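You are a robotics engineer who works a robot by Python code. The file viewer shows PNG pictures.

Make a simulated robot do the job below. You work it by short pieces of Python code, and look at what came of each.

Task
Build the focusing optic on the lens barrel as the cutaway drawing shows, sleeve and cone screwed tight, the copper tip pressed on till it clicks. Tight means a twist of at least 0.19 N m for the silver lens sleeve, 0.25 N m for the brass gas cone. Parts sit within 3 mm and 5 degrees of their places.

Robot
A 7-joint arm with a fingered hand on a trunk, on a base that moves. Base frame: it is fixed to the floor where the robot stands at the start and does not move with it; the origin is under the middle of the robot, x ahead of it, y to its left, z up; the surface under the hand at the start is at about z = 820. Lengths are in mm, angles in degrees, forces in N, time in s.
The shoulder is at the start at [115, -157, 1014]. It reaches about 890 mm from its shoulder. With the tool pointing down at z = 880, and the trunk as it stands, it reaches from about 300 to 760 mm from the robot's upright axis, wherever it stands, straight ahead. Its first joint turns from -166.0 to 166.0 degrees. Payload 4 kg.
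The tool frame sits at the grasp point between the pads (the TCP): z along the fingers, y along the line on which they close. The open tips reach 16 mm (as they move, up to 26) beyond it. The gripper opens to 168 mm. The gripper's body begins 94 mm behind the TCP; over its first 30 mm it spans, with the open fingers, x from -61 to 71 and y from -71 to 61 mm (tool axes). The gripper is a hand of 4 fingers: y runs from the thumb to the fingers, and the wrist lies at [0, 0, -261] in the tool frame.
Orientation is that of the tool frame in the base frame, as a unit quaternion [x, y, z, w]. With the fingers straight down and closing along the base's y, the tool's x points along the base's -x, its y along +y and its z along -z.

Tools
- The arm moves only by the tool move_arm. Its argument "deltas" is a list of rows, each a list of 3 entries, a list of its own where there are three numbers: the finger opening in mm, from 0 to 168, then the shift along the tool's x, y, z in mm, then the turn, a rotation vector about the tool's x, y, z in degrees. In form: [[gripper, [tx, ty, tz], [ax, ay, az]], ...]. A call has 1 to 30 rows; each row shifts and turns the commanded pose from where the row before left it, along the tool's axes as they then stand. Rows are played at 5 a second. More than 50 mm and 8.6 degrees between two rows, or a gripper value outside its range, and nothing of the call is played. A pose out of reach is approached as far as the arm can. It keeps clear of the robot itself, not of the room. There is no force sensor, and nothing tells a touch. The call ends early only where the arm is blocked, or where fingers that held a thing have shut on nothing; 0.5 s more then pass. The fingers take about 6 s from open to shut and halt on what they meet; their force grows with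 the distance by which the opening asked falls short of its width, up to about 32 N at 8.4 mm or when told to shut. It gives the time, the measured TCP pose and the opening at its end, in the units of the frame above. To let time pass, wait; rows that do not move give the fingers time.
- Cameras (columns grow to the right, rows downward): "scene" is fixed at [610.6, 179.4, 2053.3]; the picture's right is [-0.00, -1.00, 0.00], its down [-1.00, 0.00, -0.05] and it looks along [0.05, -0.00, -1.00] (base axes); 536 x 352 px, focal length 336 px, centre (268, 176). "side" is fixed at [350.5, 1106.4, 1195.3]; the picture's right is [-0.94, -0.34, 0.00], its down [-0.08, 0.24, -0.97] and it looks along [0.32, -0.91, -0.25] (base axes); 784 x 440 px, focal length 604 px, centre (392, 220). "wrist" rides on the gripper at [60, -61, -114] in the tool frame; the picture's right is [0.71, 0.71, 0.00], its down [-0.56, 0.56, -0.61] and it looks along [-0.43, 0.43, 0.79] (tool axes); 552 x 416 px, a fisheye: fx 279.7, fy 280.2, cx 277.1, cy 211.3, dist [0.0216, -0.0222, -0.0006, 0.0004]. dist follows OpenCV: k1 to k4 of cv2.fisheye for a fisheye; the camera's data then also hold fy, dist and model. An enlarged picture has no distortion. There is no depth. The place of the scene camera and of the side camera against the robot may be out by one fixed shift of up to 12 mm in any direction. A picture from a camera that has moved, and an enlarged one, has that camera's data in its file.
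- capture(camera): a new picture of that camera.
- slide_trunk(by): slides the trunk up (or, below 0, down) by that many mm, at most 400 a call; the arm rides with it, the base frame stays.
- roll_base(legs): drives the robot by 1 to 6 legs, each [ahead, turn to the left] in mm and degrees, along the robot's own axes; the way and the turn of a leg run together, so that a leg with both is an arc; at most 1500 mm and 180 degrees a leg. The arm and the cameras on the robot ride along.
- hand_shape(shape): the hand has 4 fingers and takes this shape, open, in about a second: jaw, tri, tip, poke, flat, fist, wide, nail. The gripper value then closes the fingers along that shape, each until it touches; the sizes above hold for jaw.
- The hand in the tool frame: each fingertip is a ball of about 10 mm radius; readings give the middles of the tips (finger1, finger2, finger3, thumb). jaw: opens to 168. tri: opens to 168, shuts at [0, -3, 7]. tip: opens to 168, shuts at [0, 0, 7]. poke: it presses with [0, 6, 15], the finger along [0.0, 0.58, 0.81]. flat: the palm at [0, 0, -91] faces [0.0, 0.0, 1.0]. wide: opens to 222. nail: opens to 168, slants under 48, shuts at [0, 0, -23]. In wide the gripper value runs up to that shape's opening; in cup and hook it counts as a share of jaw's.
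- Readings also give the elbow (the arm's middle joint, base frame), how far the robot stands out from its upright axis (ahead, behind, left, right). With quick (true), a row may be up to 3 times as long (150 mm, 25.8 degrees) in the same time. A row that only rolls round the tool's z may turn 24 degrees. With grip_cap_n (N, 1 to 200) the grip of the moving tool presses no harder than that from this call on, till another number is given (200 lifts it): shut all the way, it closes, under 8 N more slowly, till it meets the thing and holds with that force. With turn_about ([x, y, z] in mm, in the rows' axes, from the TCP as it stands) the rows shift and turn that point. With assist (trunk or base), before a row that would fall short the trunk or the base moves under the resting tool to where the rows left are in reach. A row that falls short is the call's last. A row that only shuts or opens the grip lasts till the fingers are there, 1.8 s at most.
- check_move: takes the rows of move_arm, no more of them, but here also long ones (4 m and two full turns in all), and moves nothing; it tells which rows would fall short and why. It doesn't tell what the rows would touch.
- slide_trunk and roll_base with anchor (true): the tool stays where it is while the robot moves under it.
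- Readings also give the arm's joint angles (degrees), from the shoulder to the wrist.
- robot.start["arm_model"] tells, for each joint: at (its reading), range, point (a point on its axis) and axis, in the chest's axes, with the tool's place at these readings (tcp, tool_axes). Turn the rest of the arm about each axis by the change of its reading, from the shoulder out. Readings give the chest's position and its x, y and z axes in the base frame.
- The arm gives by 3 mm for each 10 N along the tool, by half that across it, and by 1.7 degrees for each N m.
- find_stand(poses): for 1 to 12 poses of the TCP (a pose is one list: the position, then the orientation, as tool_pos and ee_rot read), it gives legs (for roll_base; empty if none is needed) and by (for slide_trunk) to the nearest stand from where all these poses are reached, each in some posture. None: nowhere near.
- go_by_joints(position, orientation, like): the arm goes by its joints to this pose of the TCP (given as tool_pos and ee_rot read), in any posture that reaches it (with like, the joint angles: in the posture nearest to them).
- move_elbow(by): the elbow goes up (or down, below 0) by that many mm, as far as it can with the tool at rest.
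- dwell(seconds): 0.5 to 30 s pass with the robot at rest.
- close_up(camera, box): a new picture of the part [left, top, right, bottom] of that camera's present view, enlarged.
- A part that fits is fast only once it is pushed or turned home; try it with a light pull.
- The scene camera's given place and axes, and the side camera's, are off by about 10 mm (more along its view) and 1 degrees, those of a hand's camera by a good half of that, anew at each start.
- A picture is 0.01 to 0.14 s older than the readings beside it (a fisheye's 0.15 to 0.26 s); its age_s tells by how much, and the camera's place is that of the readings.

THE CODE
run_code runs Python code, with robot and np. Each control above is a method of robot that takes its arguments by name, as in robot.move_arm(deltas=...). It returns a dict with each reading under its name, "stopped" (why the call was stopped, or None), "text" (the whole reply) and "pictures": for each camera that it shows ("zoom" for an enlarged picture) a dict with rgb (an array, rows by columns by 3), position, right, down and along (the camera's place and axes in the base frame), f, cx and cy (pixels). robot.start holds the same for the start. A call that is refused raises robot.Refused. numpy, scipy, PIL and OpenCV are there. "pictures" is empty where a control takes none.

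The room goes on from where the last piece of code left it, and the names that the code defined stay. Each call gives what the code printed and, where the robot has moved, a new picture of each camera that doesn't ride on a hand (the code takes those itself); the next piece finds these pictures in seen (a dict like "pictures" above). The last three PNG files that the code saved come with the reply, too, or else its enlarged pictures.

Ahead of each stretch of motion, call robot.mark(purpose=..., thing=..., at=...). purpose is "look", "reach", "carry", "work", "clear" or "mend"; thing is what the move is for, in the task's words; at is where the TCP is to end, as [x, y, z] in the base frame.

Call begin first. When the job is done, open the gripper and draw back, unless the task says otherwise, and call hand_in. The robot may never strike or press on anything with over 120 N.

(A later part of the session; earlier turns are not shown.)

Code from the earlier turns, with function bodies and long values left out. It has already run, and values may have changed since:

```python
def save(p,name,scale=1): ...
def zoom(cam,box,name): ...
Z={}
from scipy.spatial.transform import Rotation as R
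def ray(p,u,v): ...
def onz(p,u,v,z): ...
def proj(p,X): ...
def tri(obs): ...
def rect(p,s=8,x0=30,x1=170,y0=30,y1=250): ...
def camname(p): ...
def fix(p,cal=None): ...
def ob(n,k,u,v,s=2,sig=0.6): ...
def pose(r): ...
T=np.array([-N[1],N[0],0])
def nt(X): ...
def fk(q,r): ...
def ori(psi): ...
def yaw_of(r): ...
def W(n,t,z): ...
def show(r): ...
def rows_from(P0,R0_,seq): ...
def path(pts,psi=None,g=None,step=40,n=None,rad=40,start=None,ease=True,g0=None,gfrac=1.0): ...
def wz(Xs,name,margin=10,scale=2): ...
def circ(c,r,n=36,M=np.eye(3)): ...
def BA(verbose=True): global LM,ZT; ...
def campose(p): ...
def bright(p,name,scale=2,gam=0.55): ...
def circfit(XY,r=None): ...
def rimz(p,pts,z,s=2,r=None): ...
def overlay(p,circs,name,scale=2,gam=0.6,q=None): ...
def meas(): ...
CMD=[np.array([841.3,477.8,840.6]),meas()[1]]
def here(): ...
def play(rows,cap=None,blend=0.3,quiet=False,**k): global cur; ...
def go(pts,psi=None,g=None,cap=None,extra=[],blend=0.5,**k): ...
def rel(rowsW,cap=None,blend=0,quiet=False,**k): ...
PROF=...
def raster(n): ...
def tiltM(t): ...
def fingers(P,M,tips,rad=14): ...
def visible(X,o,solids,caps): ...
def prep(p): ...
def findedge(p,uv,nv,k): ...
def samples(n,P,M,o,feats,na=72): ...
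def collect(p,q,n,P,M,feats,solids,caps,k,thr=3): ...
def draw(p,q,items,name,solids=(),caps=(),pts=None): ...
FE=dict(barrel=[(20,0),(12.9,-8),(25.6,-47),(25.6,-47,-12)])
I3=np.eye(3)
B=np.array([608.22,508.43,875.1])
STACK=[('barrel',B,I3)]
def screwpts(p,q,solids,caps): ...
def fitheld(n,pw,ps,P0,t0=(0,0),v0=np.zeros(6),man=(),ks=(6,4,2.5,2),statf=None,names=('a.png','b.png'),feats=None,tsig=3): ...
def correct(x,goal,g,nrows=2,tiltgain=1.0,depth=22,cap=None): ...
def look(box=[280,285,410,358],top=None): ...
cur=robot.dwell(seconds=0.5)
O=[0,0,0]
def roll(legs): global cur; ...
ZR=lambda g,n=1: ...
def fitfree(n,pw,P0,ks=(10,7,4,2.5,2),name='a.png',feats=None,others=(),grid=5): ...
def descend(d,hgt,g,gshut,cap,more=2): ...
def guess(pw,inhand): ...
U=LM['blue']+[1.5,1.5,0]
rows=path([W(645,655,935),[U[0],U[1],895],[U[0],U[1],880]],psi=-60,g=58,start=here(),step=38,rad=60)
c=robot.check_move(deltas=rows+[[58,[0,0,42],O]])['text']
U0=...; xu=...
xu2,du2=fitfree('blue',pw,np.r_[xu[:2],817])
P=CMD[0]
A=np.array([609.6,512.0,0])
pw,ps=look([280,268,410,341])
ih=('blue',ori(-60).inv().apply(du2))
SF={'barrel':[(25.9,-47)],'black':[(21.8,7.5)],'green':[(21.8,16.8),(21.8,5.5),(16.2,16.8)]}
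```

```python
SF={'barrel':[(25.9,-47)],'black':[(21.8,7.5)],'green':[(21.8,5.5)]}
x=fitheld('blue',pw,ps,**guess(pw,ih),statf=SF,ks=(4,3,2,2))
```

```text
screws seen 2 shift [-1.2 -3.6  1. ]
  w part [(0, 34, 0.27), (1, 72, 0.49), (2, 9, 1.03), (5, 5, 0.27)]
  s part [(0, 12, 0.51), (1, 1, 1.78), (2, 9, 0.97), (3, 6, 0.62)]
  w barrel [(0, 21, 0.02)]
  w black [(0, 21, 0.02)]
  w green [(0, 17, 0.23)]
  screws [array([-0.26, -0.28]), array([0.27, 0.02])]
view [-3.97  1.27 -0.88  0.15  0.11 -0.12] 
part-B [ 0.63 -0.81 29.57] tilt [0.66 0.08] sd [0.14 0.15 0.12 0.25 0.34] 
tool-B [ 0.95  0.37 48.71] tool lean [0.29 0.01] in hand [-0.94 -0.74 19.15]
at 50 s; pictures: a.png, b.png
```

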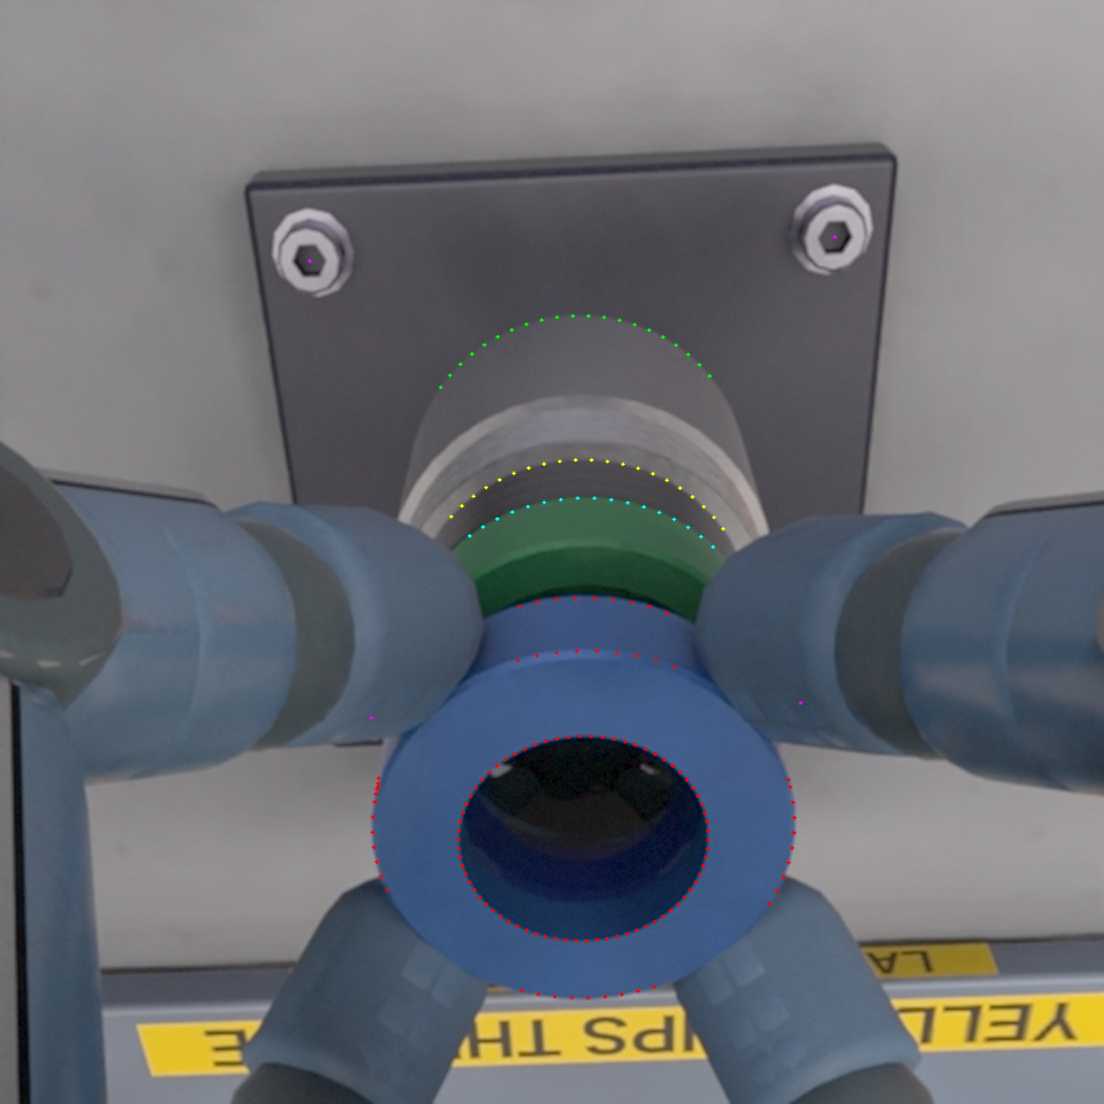

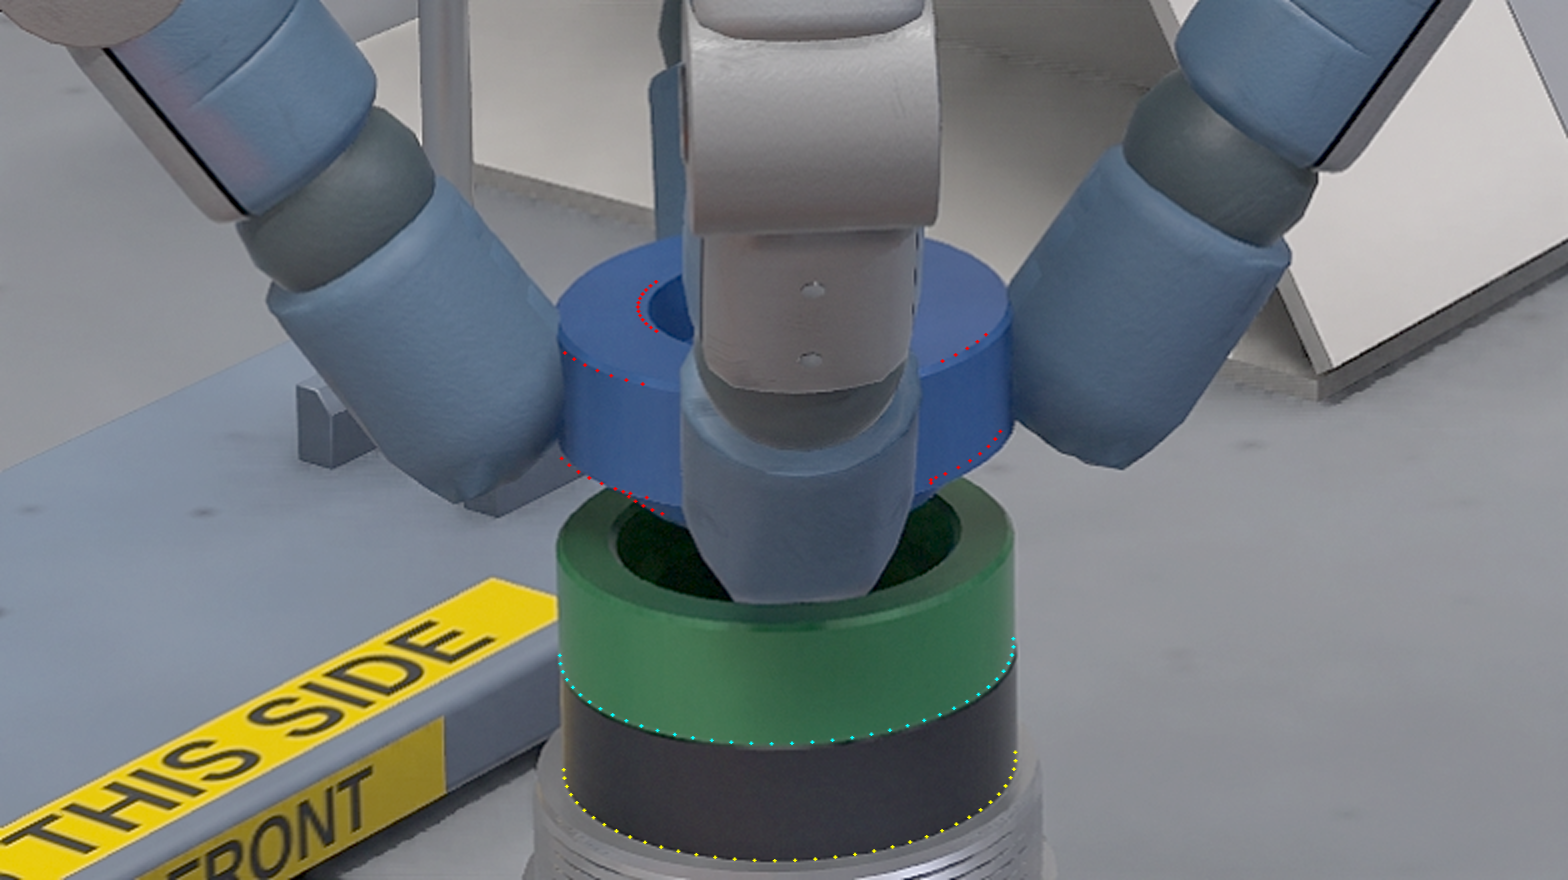

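```python
h=rel([[34,[.1,.6,-1.8]],[34,[0,0,-1.8]],[34,O],[34,O]])
pw,ps=look([280,268,410,341]); ih=('blue',np.array([-.92,-.8,19.1]))
x=fitheld('blue',pw,ps,**guess(pw,ih),statf=SF,ks=(5,4,3,2,2))
```

```text
t 51.0 pos [610.1 510.3 918.1] nt [457.24 650.82] yaw -63.09 tilt [-0.12 -0.2 ] w 46.9 stopped None
  q [34.2, 2.8, 9.7, 122.7, 0.1, 47.7, 10.5] tips [[28.6, -0.7, 5.2], [-0.5, 28.4, 5.3], [-29.0, -0.3, 4.9], [0.8, -29.3, 4.2]] base [216.8, 155.0, 74.4] chest [217.0, 155.2, 1093.5]
  cmd [609.85 512.59 919.93] meas-cmd [ 0.83 -1.19 -1.07] [-0.08  0.1  -0.07] rows 4
screws seen 2 shift [-3.  -3.6  0. ]
  w part [(0, 34, 0.28), (1, 72, 0.51), (2, 9, 0.97), (5, 4, 0.38)]
  s part [(0, 12, 0.24), (1, 13, 0.52), (2, 16, 0.24), (3, 7, 0.72)]
  w barrel [(0, 22, 0.2)]
  w black [(0, 19, 0.06)]
  w green [(0, 15, 0.26)]
  screws [array([ 0.01, -0.24]), array([ 0.17, -0.12])]
view [-4.45 -0.87 -0.36  0.16 -0.02  0.05] 
part-B [ 0.27 -1.   24.84] tilt [0.34 0.07] sd [0.11 0.15 0.1  0.2  0.3 ] 
tool-B [ 0.47  0.16 44.05] tool lean [0.28 0.02] in hand [-0.98 -0.62 19.21]
at 51 s; pictures: scene, side, a.png, b.png
```

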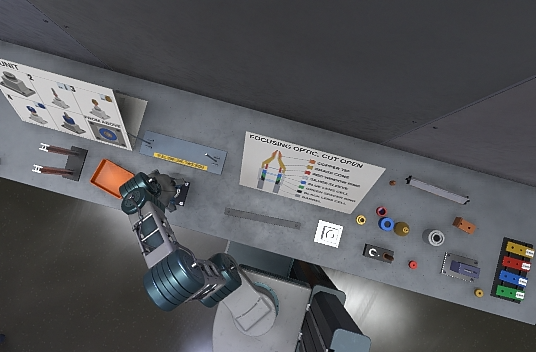

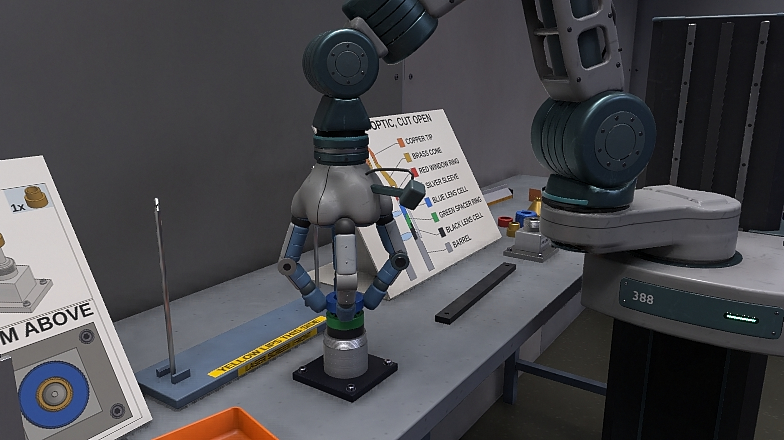

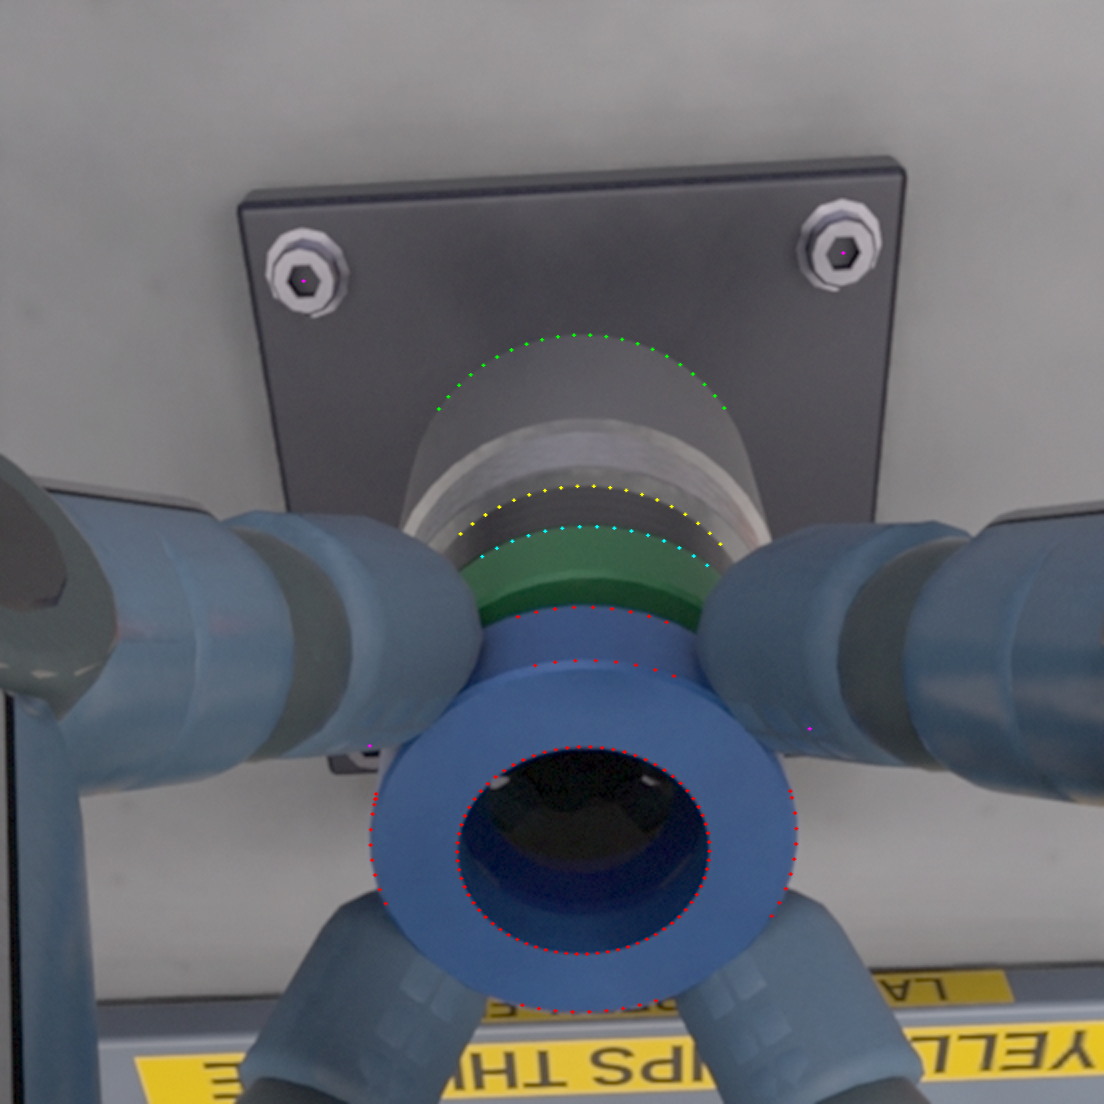

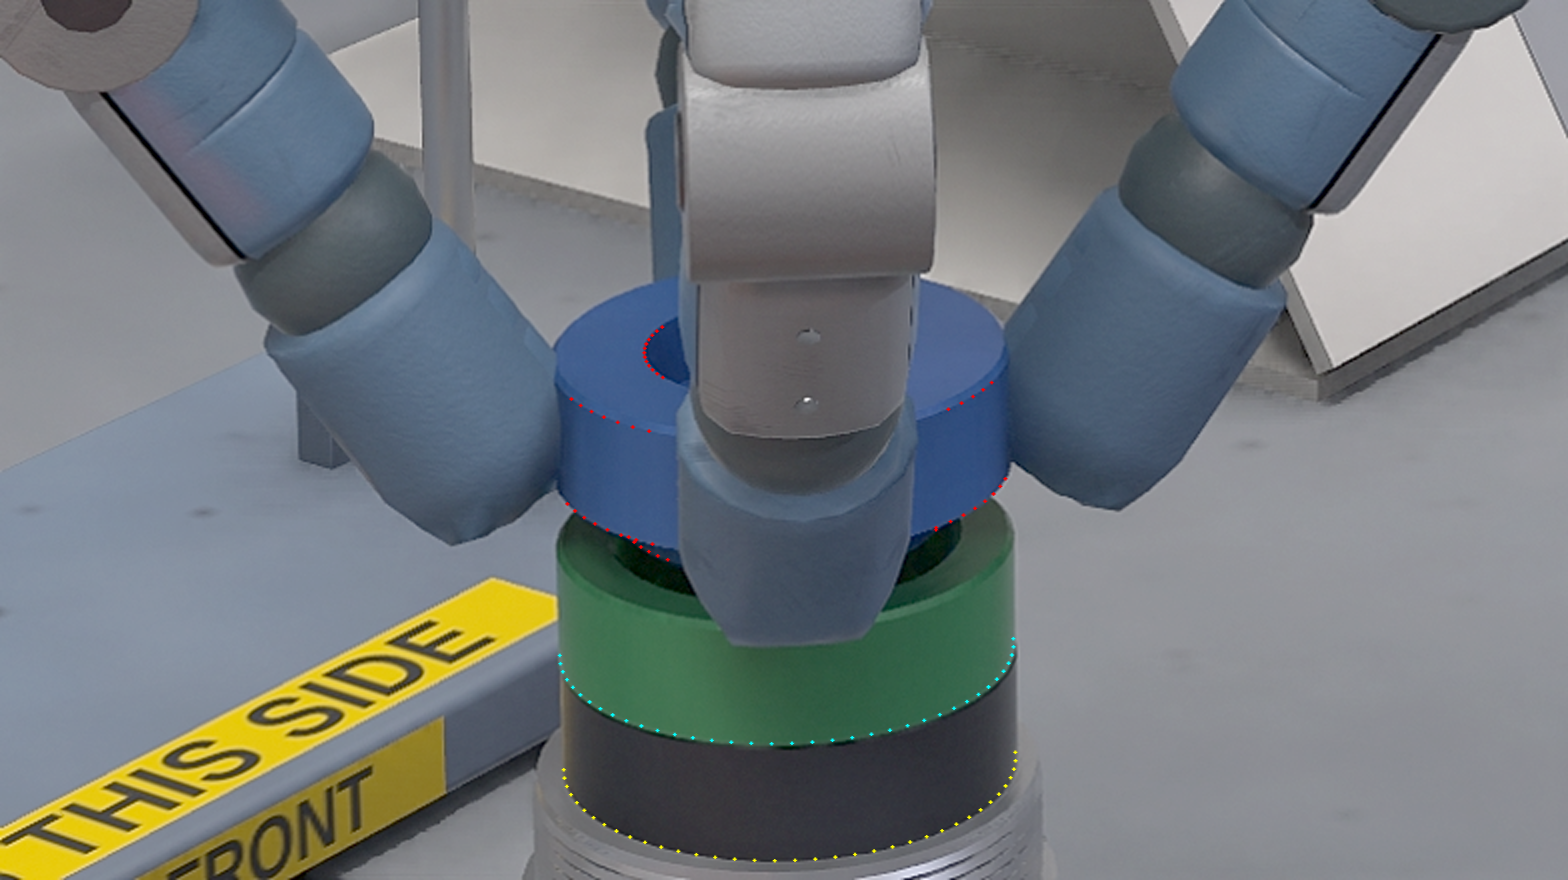

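```python
h=rel([[34,[-.5,1.0,-.2]],[34,[0,0,-1.6]],[34,[0,0,-2.6]],[34,[0,0,-2.8]],[34,O],[34,O]])
pw,ps=look([280,268,410,341])
x=fitheld('blue',pw,ps,**guess(pw,ih),statf=SF,ks=(5,4,3,2,2))
```

```text
t 52.3 pos [610.3 513.  911.5] nt [456.73 653.48] yaw -63.09 tilt [-0.16 -0.04] w 46.9 stopped None
  q [34.1, 2.8, 10.6, 123.1, 0.1, 46.3, 10.6] tips [[28.6, -0.7, 5.2], [-0.5, 28.4, 5.3], [-29.0, -0.3, 4.9], [0.8, -29.3, 4.2]] base [216.8, 155.0, 74.4] chest [217.0, 155.1, 1093.5]
  cmd [609.35 513.59 912.73] meas-cmd [-0.02 -1.03 -1.12] [ 0.04  0.11 -0.12] rows 6
screws seen 2 shift [-0.6 -2.1  1. ]
  w part [(0, 34, 0.3), (1, 72, 0.47), (2, 9, 1.09), (5, 5, 1.05)]
  s part [(0, 12, 0.01), (1, 13, 0.33), (2, 16, 0.5)]
  w barrel [(0, 23, 0.05)]
  w black [(0, 16, 0.48)]
  w green [(0, 11, 1.77)]
  screws [array([ 0.1 , -0.52]), array([ 0.16, -0.18])]
view [-2.97  1.11 -0.35  0.16  0.17  0.06] 
part-B [-0.59 -0.02 18.2 ] tilt [0.27 0.1 ] sd [0.12 0.16 0.12 0.2  0.32] 
tool-B [-0.38  1.19 37.35] tool lean [ 0.23 -0.22] in hand [-1.08 -0.7  19.15]
at 52 s; pictures: scene, side, a.png, b.png
```

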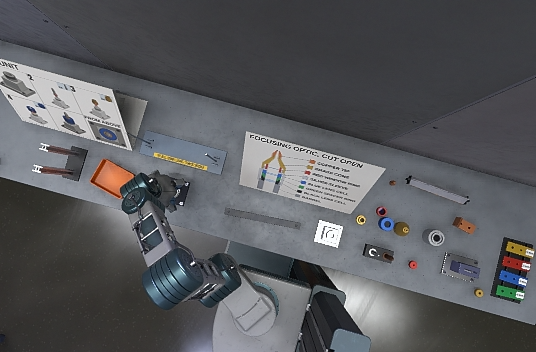

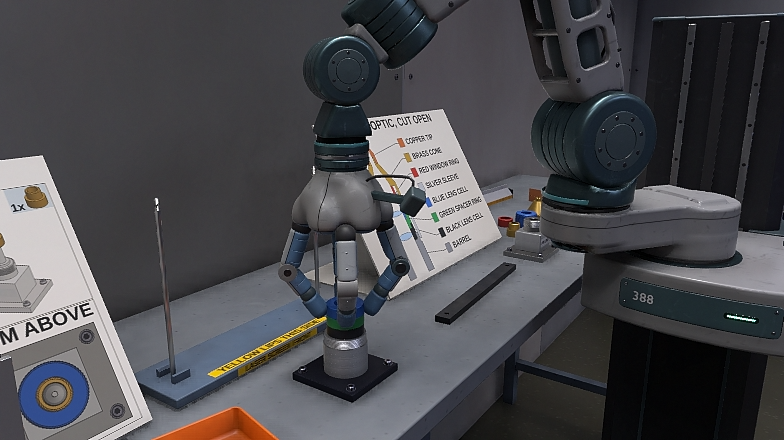

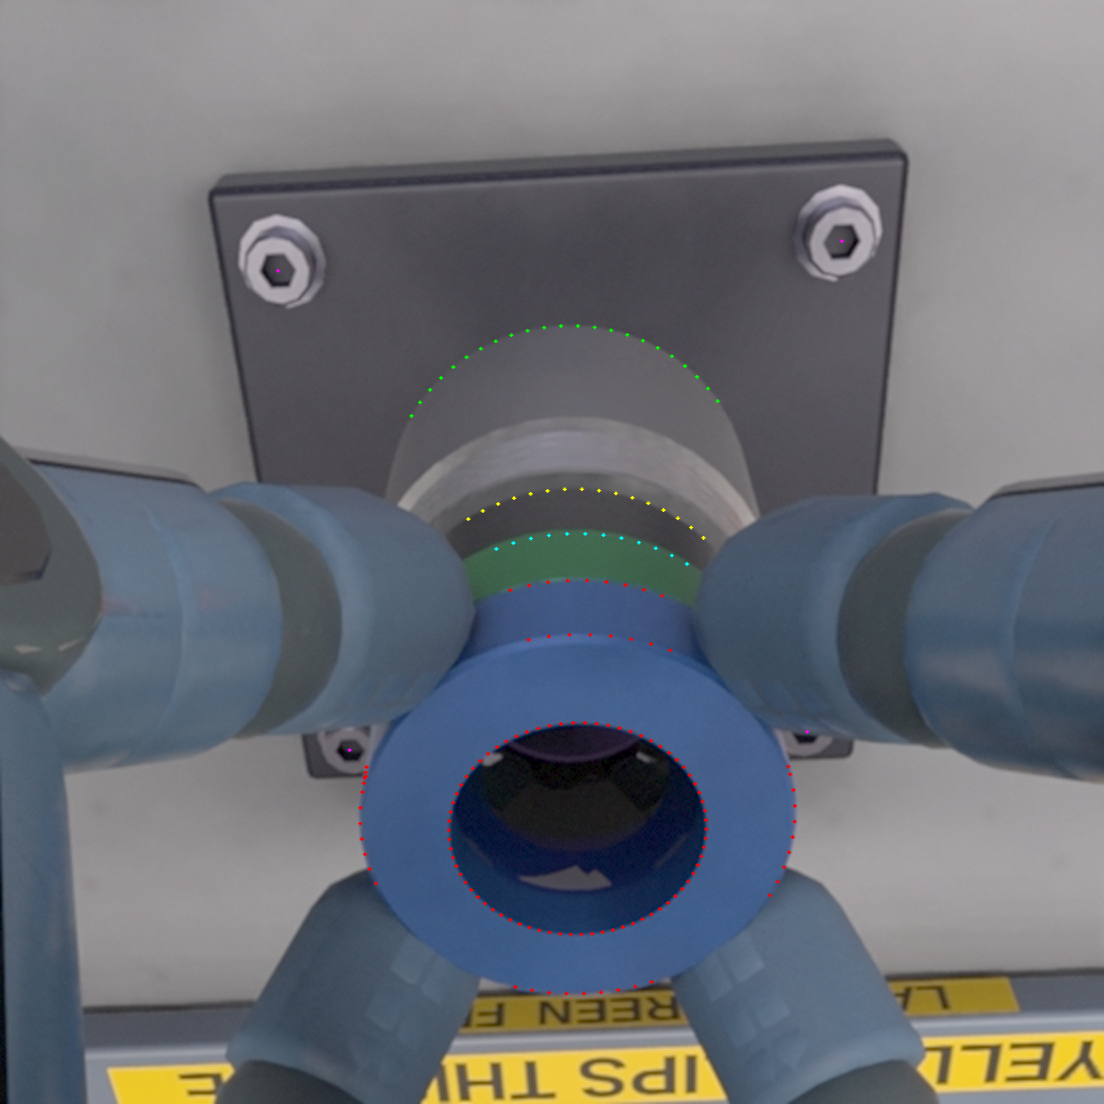

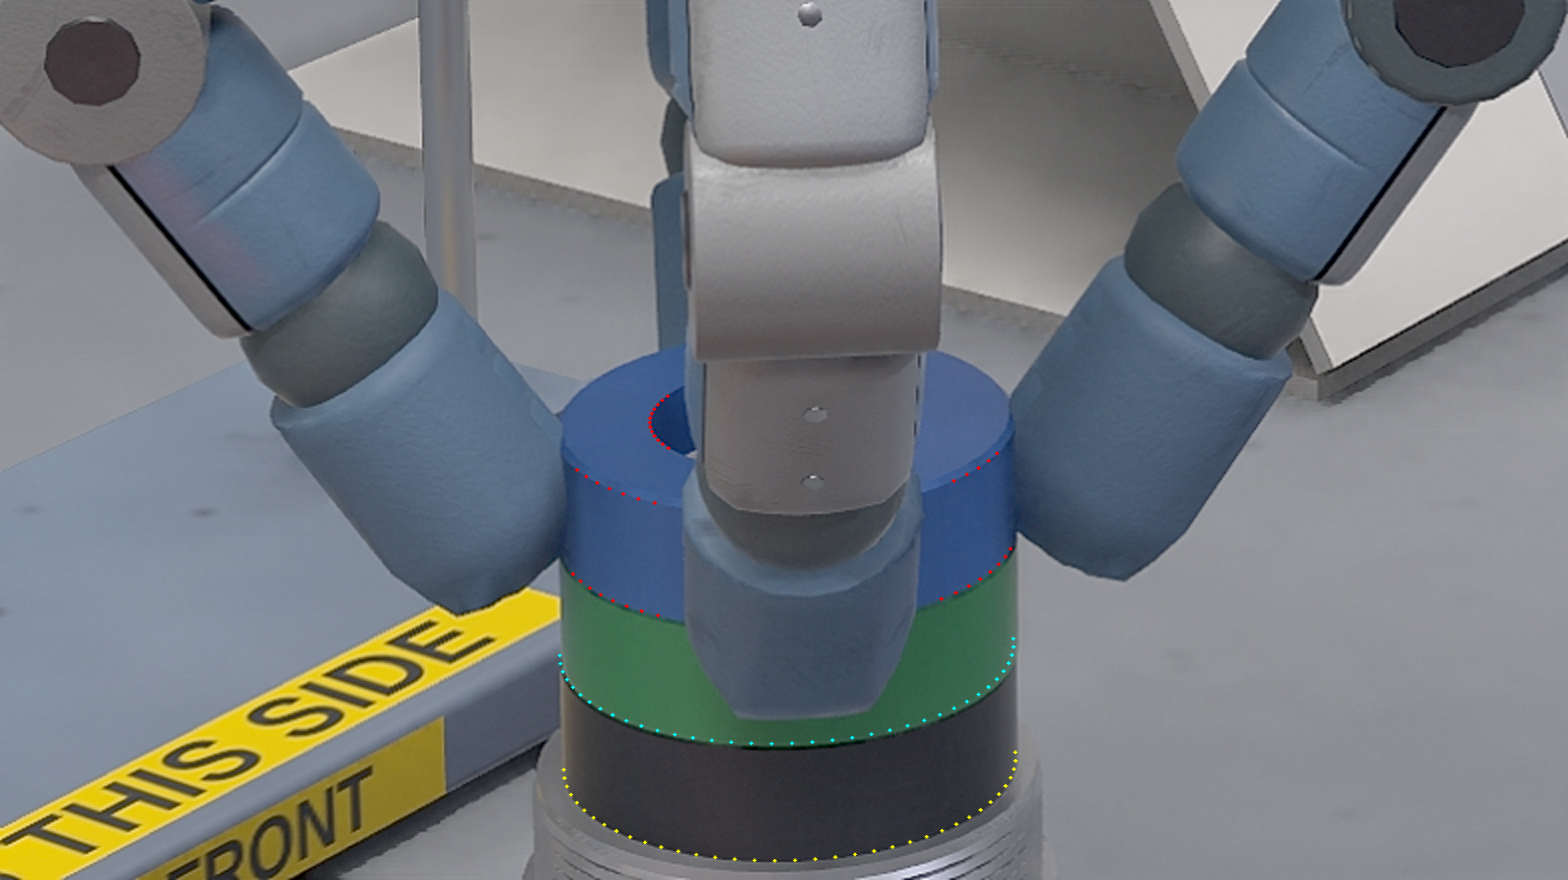

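```python
STACK.append(('blue',B+[-.5,0,18.35],I3))
robot.mark(purpose='clear',thing='blue lens cell',at=[610,512,985])
h=rel([[58,O],[62,[0,0,4]],[66,[0,0,12]],[70,[0,0,22]],[72,[0,0,24]],[72,[0,0,10]]])
ps=zoom('side',[280,280,410,353],'b.png'); draw(ps,fix(ps),[(m,P_,M_,FE[m]) for m,P_,M_ in STACK[1:]],'b.png',STACK)
qq=ori(-63).as_quat()
PS={k:[*LM[k][:2],z,*qq] for k,z in(('sleeve',860),('cone',838),('tip',835),('red',838),('barrel',1030))}
print(robot.find_stand(poses=list(PS.values()))['text'])
for k in PS: print(k,robot.find_stand(poses=[PS[k],PS['barrel']])['text'].replace('\n',' '))
for back in (0,100,150):
  for k in ('sleeve','cone','tip'):
    X=np.array(PS[k][:3])+back*T
    rows=path([W(520,330,1010),W(525,-10+back,990),X+[0,0,80],X],psi=-63,g=72,start=here(),n=28,rad=90)
    print(back,k,robot.check_move(deltas=rows)['text'].split('\n')[0])
```

```text
t 54.6 pos [610.3 513.1 984.3] nt [456.7  653.57] yaw -63.09 tilt [-0.06 -0.1 ] w 71.2 stopped None
  q [33.9, 3.1, 2.6, 116.6, 0.1, 60.8, 10.5] tips [[45.9, -0.1, 6.8], [0.4, 45.4, 7.1], [-44.3, -0.1, 5.3], [0.3, -45.3, 7.0]] base [216.8, 155.0, 74.4] chest [217.1, 155.2, 1093.5]
  cmd [609.35 513.59 984.73] meas-cmd [ 0.74 -0.88  0.32] [-0.02 -0.03 -0.05] rows 6
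legs: [[0.0, 26.6], [-167.7, 0.0], [0.0, -56.6]]
by: 0.0
sleeve legs: [[0.0, 26.6], [-167.7, 0.0], [0.0, -56.6]] by: 0.0
cone legs: [[-75.0, 0.0], [0.0, -30.0]] by: 0.0
tip legs: [[-75.0, 0.0], [0.0, -30.0]] by: 0.0
red legs: [[-75.0, 0.0], [0.0, -15.0]] by: 0.0
barrel legs: [] by: 0.0
0 sleeve every row is in reach
0 cone every row is in reach
0 tip every row is in reach
100 sleeve every row is in reach
100 cone every row is in reach
100 tip every row is in reach
150 sleeve every row is in reach
150 cone every row is in reach
150 tip every row is in reach
at 55 s; pictures: scene, side, b.png
```

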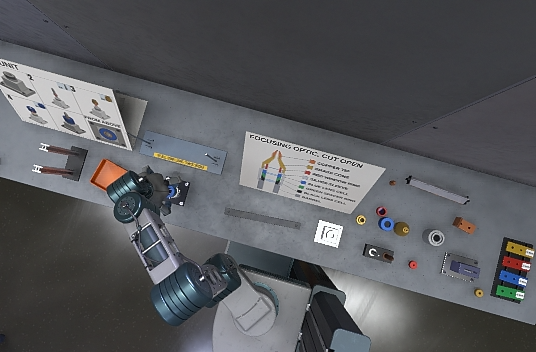

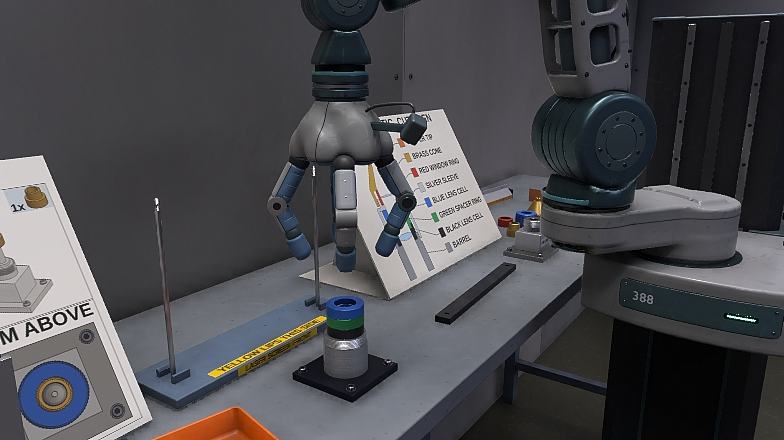

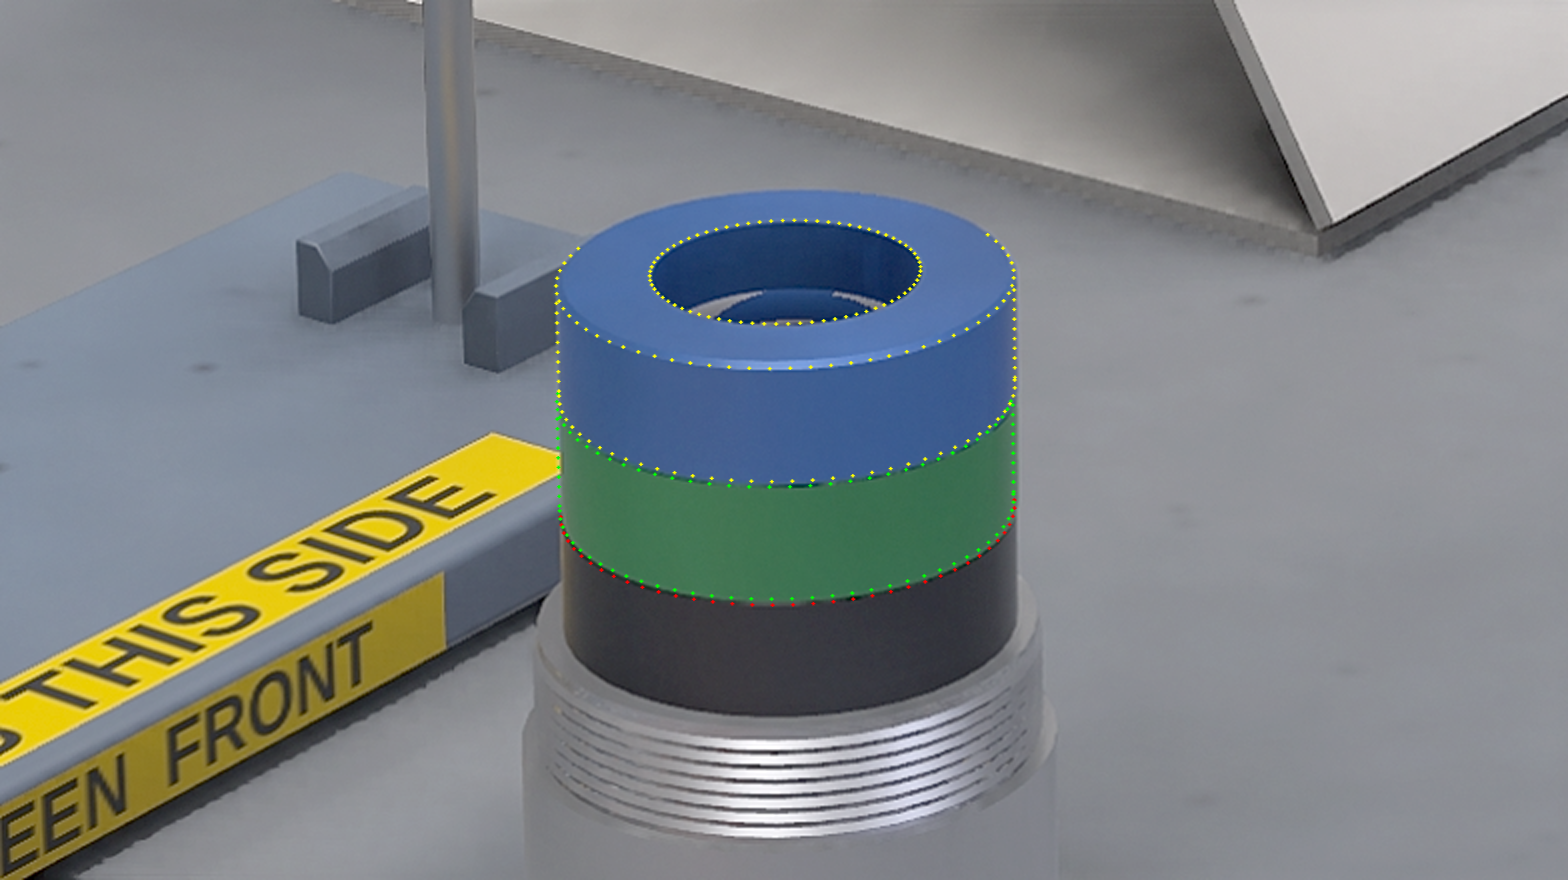

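```python
V=LM['sleeve']
for u,v,z in((1030,595,875),(1015,685,875),(948,567,828),(888,489,828)): X=onz(fix(Z['tp2']),u/2,v/2,z); print('shim corner',nt(X),np.linalg.norm((X-V)[:2]),np.degrees(np.arctan2(*(X-V)[1::-1])))
robot.mark(purpose='reach',thing='silver lens sleeve',at=[V[0],V[1],860])
roll([[-130,0]])
rows=path([W(510,300,1005),W(520,-100,990),[V[0],V[1],950],[V[0],V[1],915]],psi=-55,g=74,start=here(),step=44,rad=70)
c=robot.check_move(deltas=rows+[[74,[0,0,28],O]]*2)['text']; print(c)
if c.startswith('every'):
    h=play(rows+ZR(74,2),blend=.5)
    FE['sleeve']=[(27.8,48),(12.9,50),(17.9,58),(20.5,58),(28.6,0),(28.6,0,22)]
    V0=np.r_[V[:2],ZT]
    pw=wz(np.vstack([circ(V,34),circ(V0,36)]),None)
    xv,dv=fitfree('sleeve',pw,V0)
```

```text
shim corner [ 484.04 -386.92  875.  ] 115.08460985624829 -137.57656472809416
shim corner [ 450.74 -389.34  875.  ] 137.68317661924738 -148.78433887279363
shim corner [ 483.98 -382.6   828.  ] 111.5011752533061 -138.80020581396153
shim corner [ 506.59 -353.2   828.  ] 74.53706821681402 -136.92691936700825
t 56.1 pos [575.  388.  985.2] nt [454.99 523.6 ] yaw -63.09 tilt [-0.06 -0.1 ] w 71.2 stopped None
  q [33.9, 3.1, 2.7, 116.6, 0.1, 60.8, 10.5] tips [[45.9, -0.1, 6.8], [0.4, 45.4, 7.1], [-44.3, -0.1, 5.3], [0.3, -45.3, 7.0]] base [185.6, 30.9, 74.5] chest [182.7, 29.1, 1093.8]
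[ 168.94   75.39 1093.8 ]
every row is in reach
fingertips at the last pose, as now bent (base frame): [[426.0, -383.0, 852.0], [489.0, -395.0, 852.0], [478.0, -458.0, 853.0], [415.0, -447.0, 852.0]]
t 60.9 pos [ 451.9 -423.3  914.7] nt [ 546.06 -291.92] yaw -54.77 tilt [ 0.26 -0.  ] w 73.2 stopped None
  q [130.5, 10.7, 27.0, 98.2, -0.4, 54.8, -101.6] tips [[45.9, -0.1, 6.8], [0.1, 45.5, 7.3], [-46.3, -0.3, 5.6], [-0.3, -45.8, 7.0]] base [185.7, 31.2, 74.5] chest [181.9, 31.2, 1093.9]
  cmd [ 452.36 -421.38  915.  ] meas-cmd [-0.09 -1.76  0.04] [ 0.05 -0.23  0.18] rows 24
part [ 453.92 -422.11  818.22] d [ 1.56 -0.73  0.03] n 297 med 0.51 part-tool [  1.28   0.87 -97.16]
at 61 s; pictures: scene, side, a.png
```

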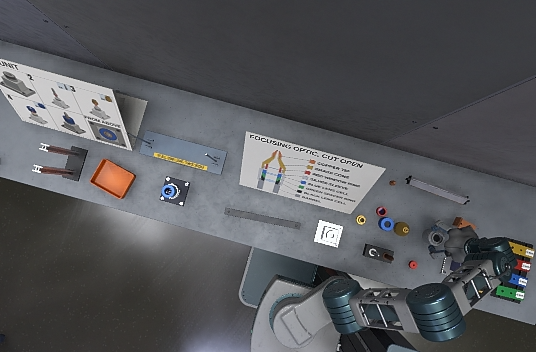

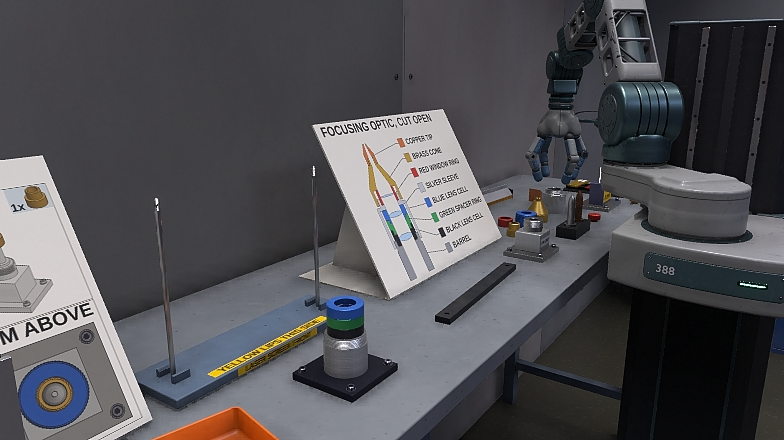

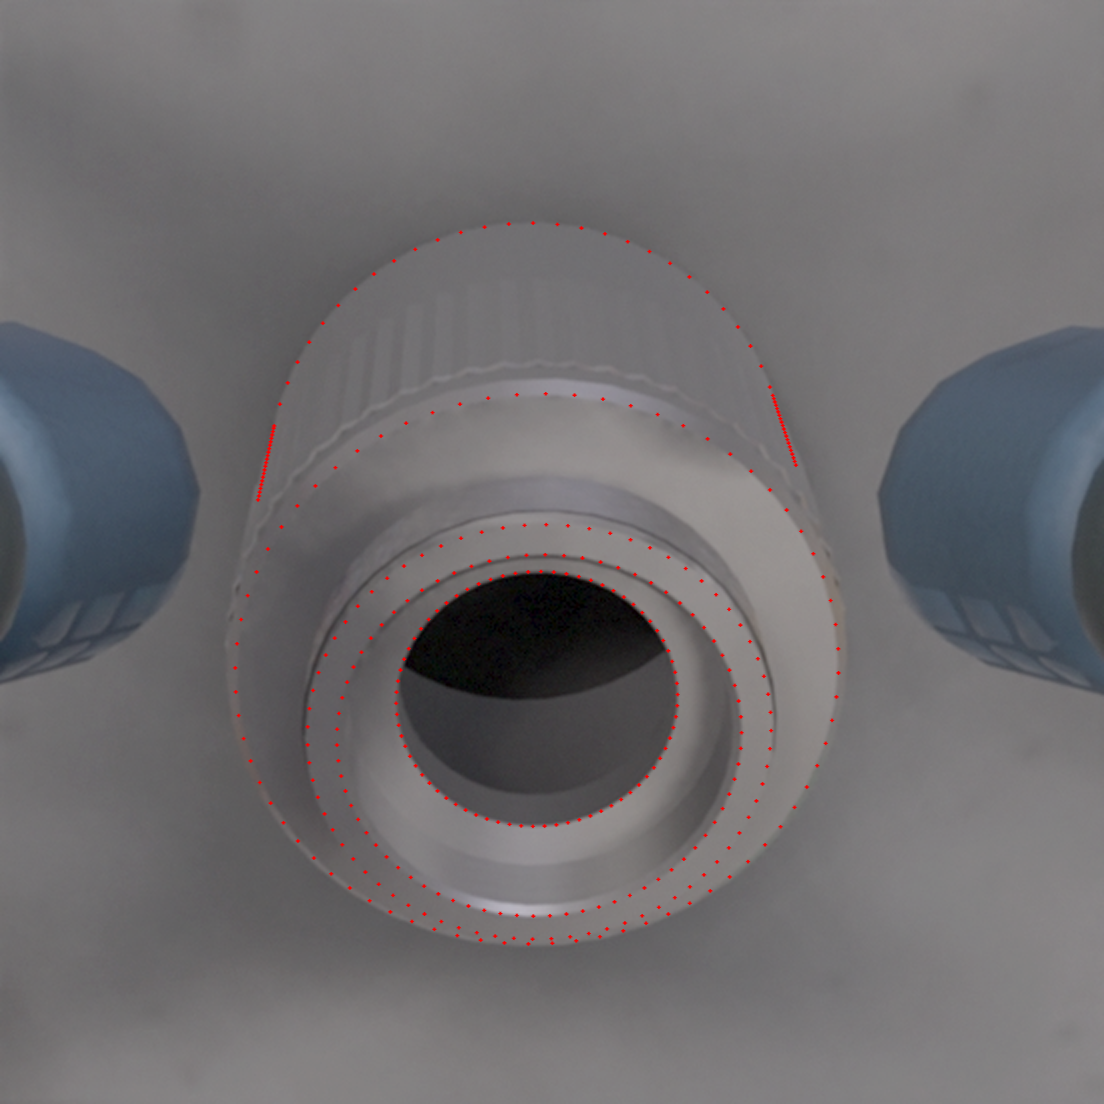

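```python
FE['sleeve']=[(27.8,48),(12.9,50),(17.9,58),(28.6,0.6),(28.6,0,22)]
h=descend(dv,41,74,48,15)
pw=wz(np.vstack([circ(V,34),circ(V0,36)]),None)
xv2,dv2=fitfree('sleeve',pw,xv)
def carry(pts,j7,g,n,rad=60,psi_end=None):
    """path on which the hand turns so that the wrist joint runs evenly to its winding start"""
    P0,Rs,psi0=here(); rows=path(pts,psi=psi0,g=g,start=(P0,Rs,psi0),n=n,rad=rad)
    P=P0.copy();Rr=Rs;Ps=[]
    for _,t,a in rows: P=P+Rr.apply(t);Rr=Rr*R.from_rotvec(np.radians(a));Ps.append(P)
    hd=np.radians(cur['robot x, y, heading'][2]); J=np.array(cur['chest position'][:2])+60*np.array([np.cos(hd),np.sin(hd)])
    head=lambda P:np.degrees(np.arctan2(*(P[:2]-J)[::-1]))
    psis=[];ps_=psi0
    for i,P in enumerate(Ps):
        want=psi0+(psi_end-psi0)*np.clip((i-1)/(n-4),0,1)
        ps_=min(want,head(P)-90-j7,ps_+8.3); psis.append(ps_)
    print('yaws',np.round(psis),'longest row',max(np.linalg.norm(r[1]) for r in rows))
    return rows_from(P0,Rs,[(g,P,ori(a)) for P,a in zip(Ps,psis)])
P=CMD[0]; A=np.array([609.3,510.6,0])
rows=carry([[P[0],P[1],945],W(505,-120,1005),W(495,300,1010),[A[0],A[1],1000],[A[0],A[1],962]],-166,48,30,psi_end=117)
print(robot.check_move(deltas=rows)['text'])
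```

```text
t 63.1 pos [ 453.1 -419.4  859.3] nt [ 546.21 -287.84] yaw -54.77 tilt [ 0.26 -0.  ] w 56.2 stopped None
  q [129.9, 11.4, 33.2, 101.1, -0.3, 45.6, -101.8] tips [[34.9, -0.1, 6.1], [-0.4, 35.7, 6.6], [-35.2, -0.8, 5.5], [0.3, -34.9, 6.2]] base [185.7, 31.2, 74.5] chest [181.9, 31.1, 1093.8]
  cmd [ 453.41 -420.78  858.86] meas-cmd [-0.94  0.8  -0.07] [ 0.06 -0.09  0.09] rows 8
part [ 452.74 -422.07  817.31] d [-1.18  0.05 -0.9 ] n 177 med 0.26 part-tool [  0.9   -1.51 -40.95]
yaws [-55. -55. -48. -42. -35. -28. -22. -15.  -9.  -2.   5.  11.  18.  24.  31.  38.  44.  51.  57.  64.  71.  77.  84.  91.  97. 104. 110. 117. 117.
 117.] longest row 37.55444631853644
every row is in reach
fingertips at the last pose, as now bent (base frame): [[627.0, 481.0, 954.0], [580.0, 496.0, 954.0], [595.0, 544.0, 954.0], [643.0, 528.0, 954.0]]
at 63 s; pictures: scene, side, a.png
```

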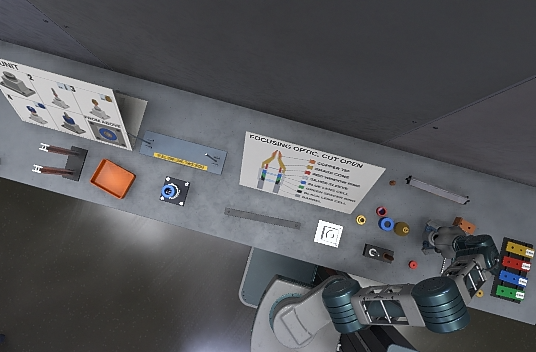

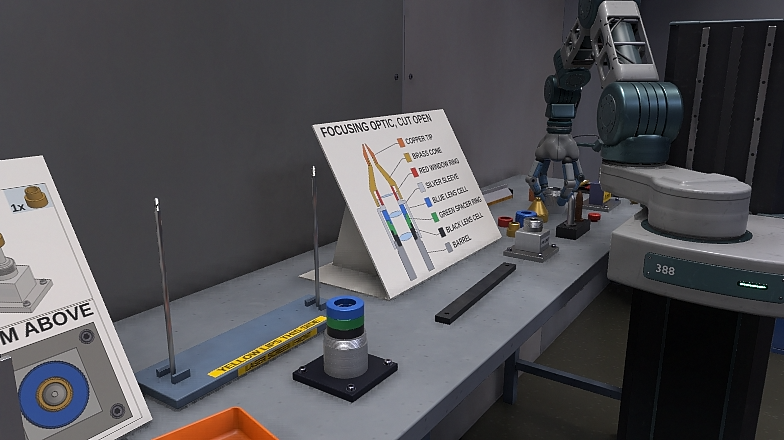

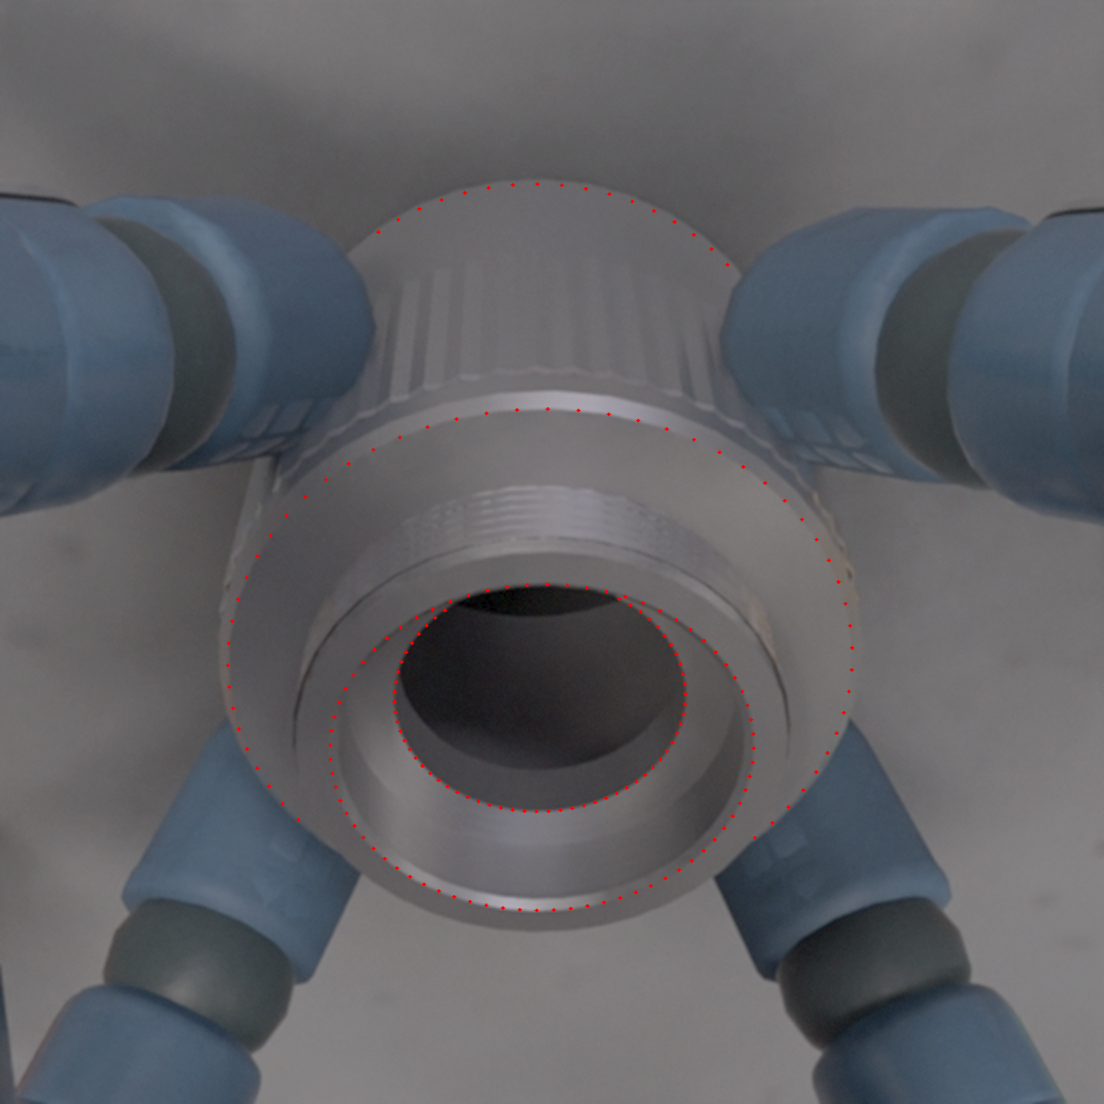

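```python
robot.mark(purpose='carry',thing='silver lens sleeve',at=[B[0],B[1],916])
ih=('sleeve',ori(-54.8).inv().apply(dv2))
h=play(rows,blend=.5); cur=robot.dwell(seconds=.5)
pw,ps=look([265,245,425,335],top=15)
SF={'barrel':[(25.9,-47)],'black':[(21.8,7.5)],'green':[(21.8,5.5)],'blue':[(21.8,5.5)]}
x=fitheld('sleeve',pw,ps,**guess(pw,ih),statf=SF,ks=(5,4,3,2,2))
```

```text
t 69.6 pos [612.  512.2 961. ] nt [458.58 653.14] yaw 116.91 tilt [-0.35  0.08] w 56.2 stopped None
  q [46.2, -23.9, 29.7, 84.1, -0.6, 66.3, -154.2] tips [[34.9, -0.1, 6.1], [-0.4, 35.7, 6.6], [-35.2, -0.8, 5.5], [0.3, -34.9, 6.2]] base [185.7, 31.2, 74.5] chest [181.9, 31.3, 1093.9]
  cmd [609.3 510.6 962. ] meas-cmd [ 2.18  1.77 -1.19] [ 0.12  0.29 -0.16] rows 30
screws seen 3 shift [-0.3 -4.8  1. ]
  w part [(0, 52, 0.25), (1, 59, 0.25), (2, 72, 0.26), (3, 16, 1.3)]
  s part [(0, 40, 0.27), (2, 18, 0.23), (3, 9, 1.02), (4, 40, 0.52)]
  w barrel [(0, 19, 0.1)]
  w black [(0, 28, 0.07)]
  w green [(0, 21, 0.54)]
  screws [array([ 0.15, -0.05]), array([-0.07,  0.18])]
view [ 5.25 -0.78 -1.45 -0.08 -0.17 -0.  ] 
part-B [ 1.79  0.46 45.56] tilt [-0.   -0.07] sd [0.09 0.16 0.08 0.08 0.13] 
tool-B [ 2.45 -1.07 86.45] tool lean [ 0.25 -0.34] in hand [-1.36 -0.15 40.91]
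at 70 s; pictures: scene, side, a.png, b.png
```

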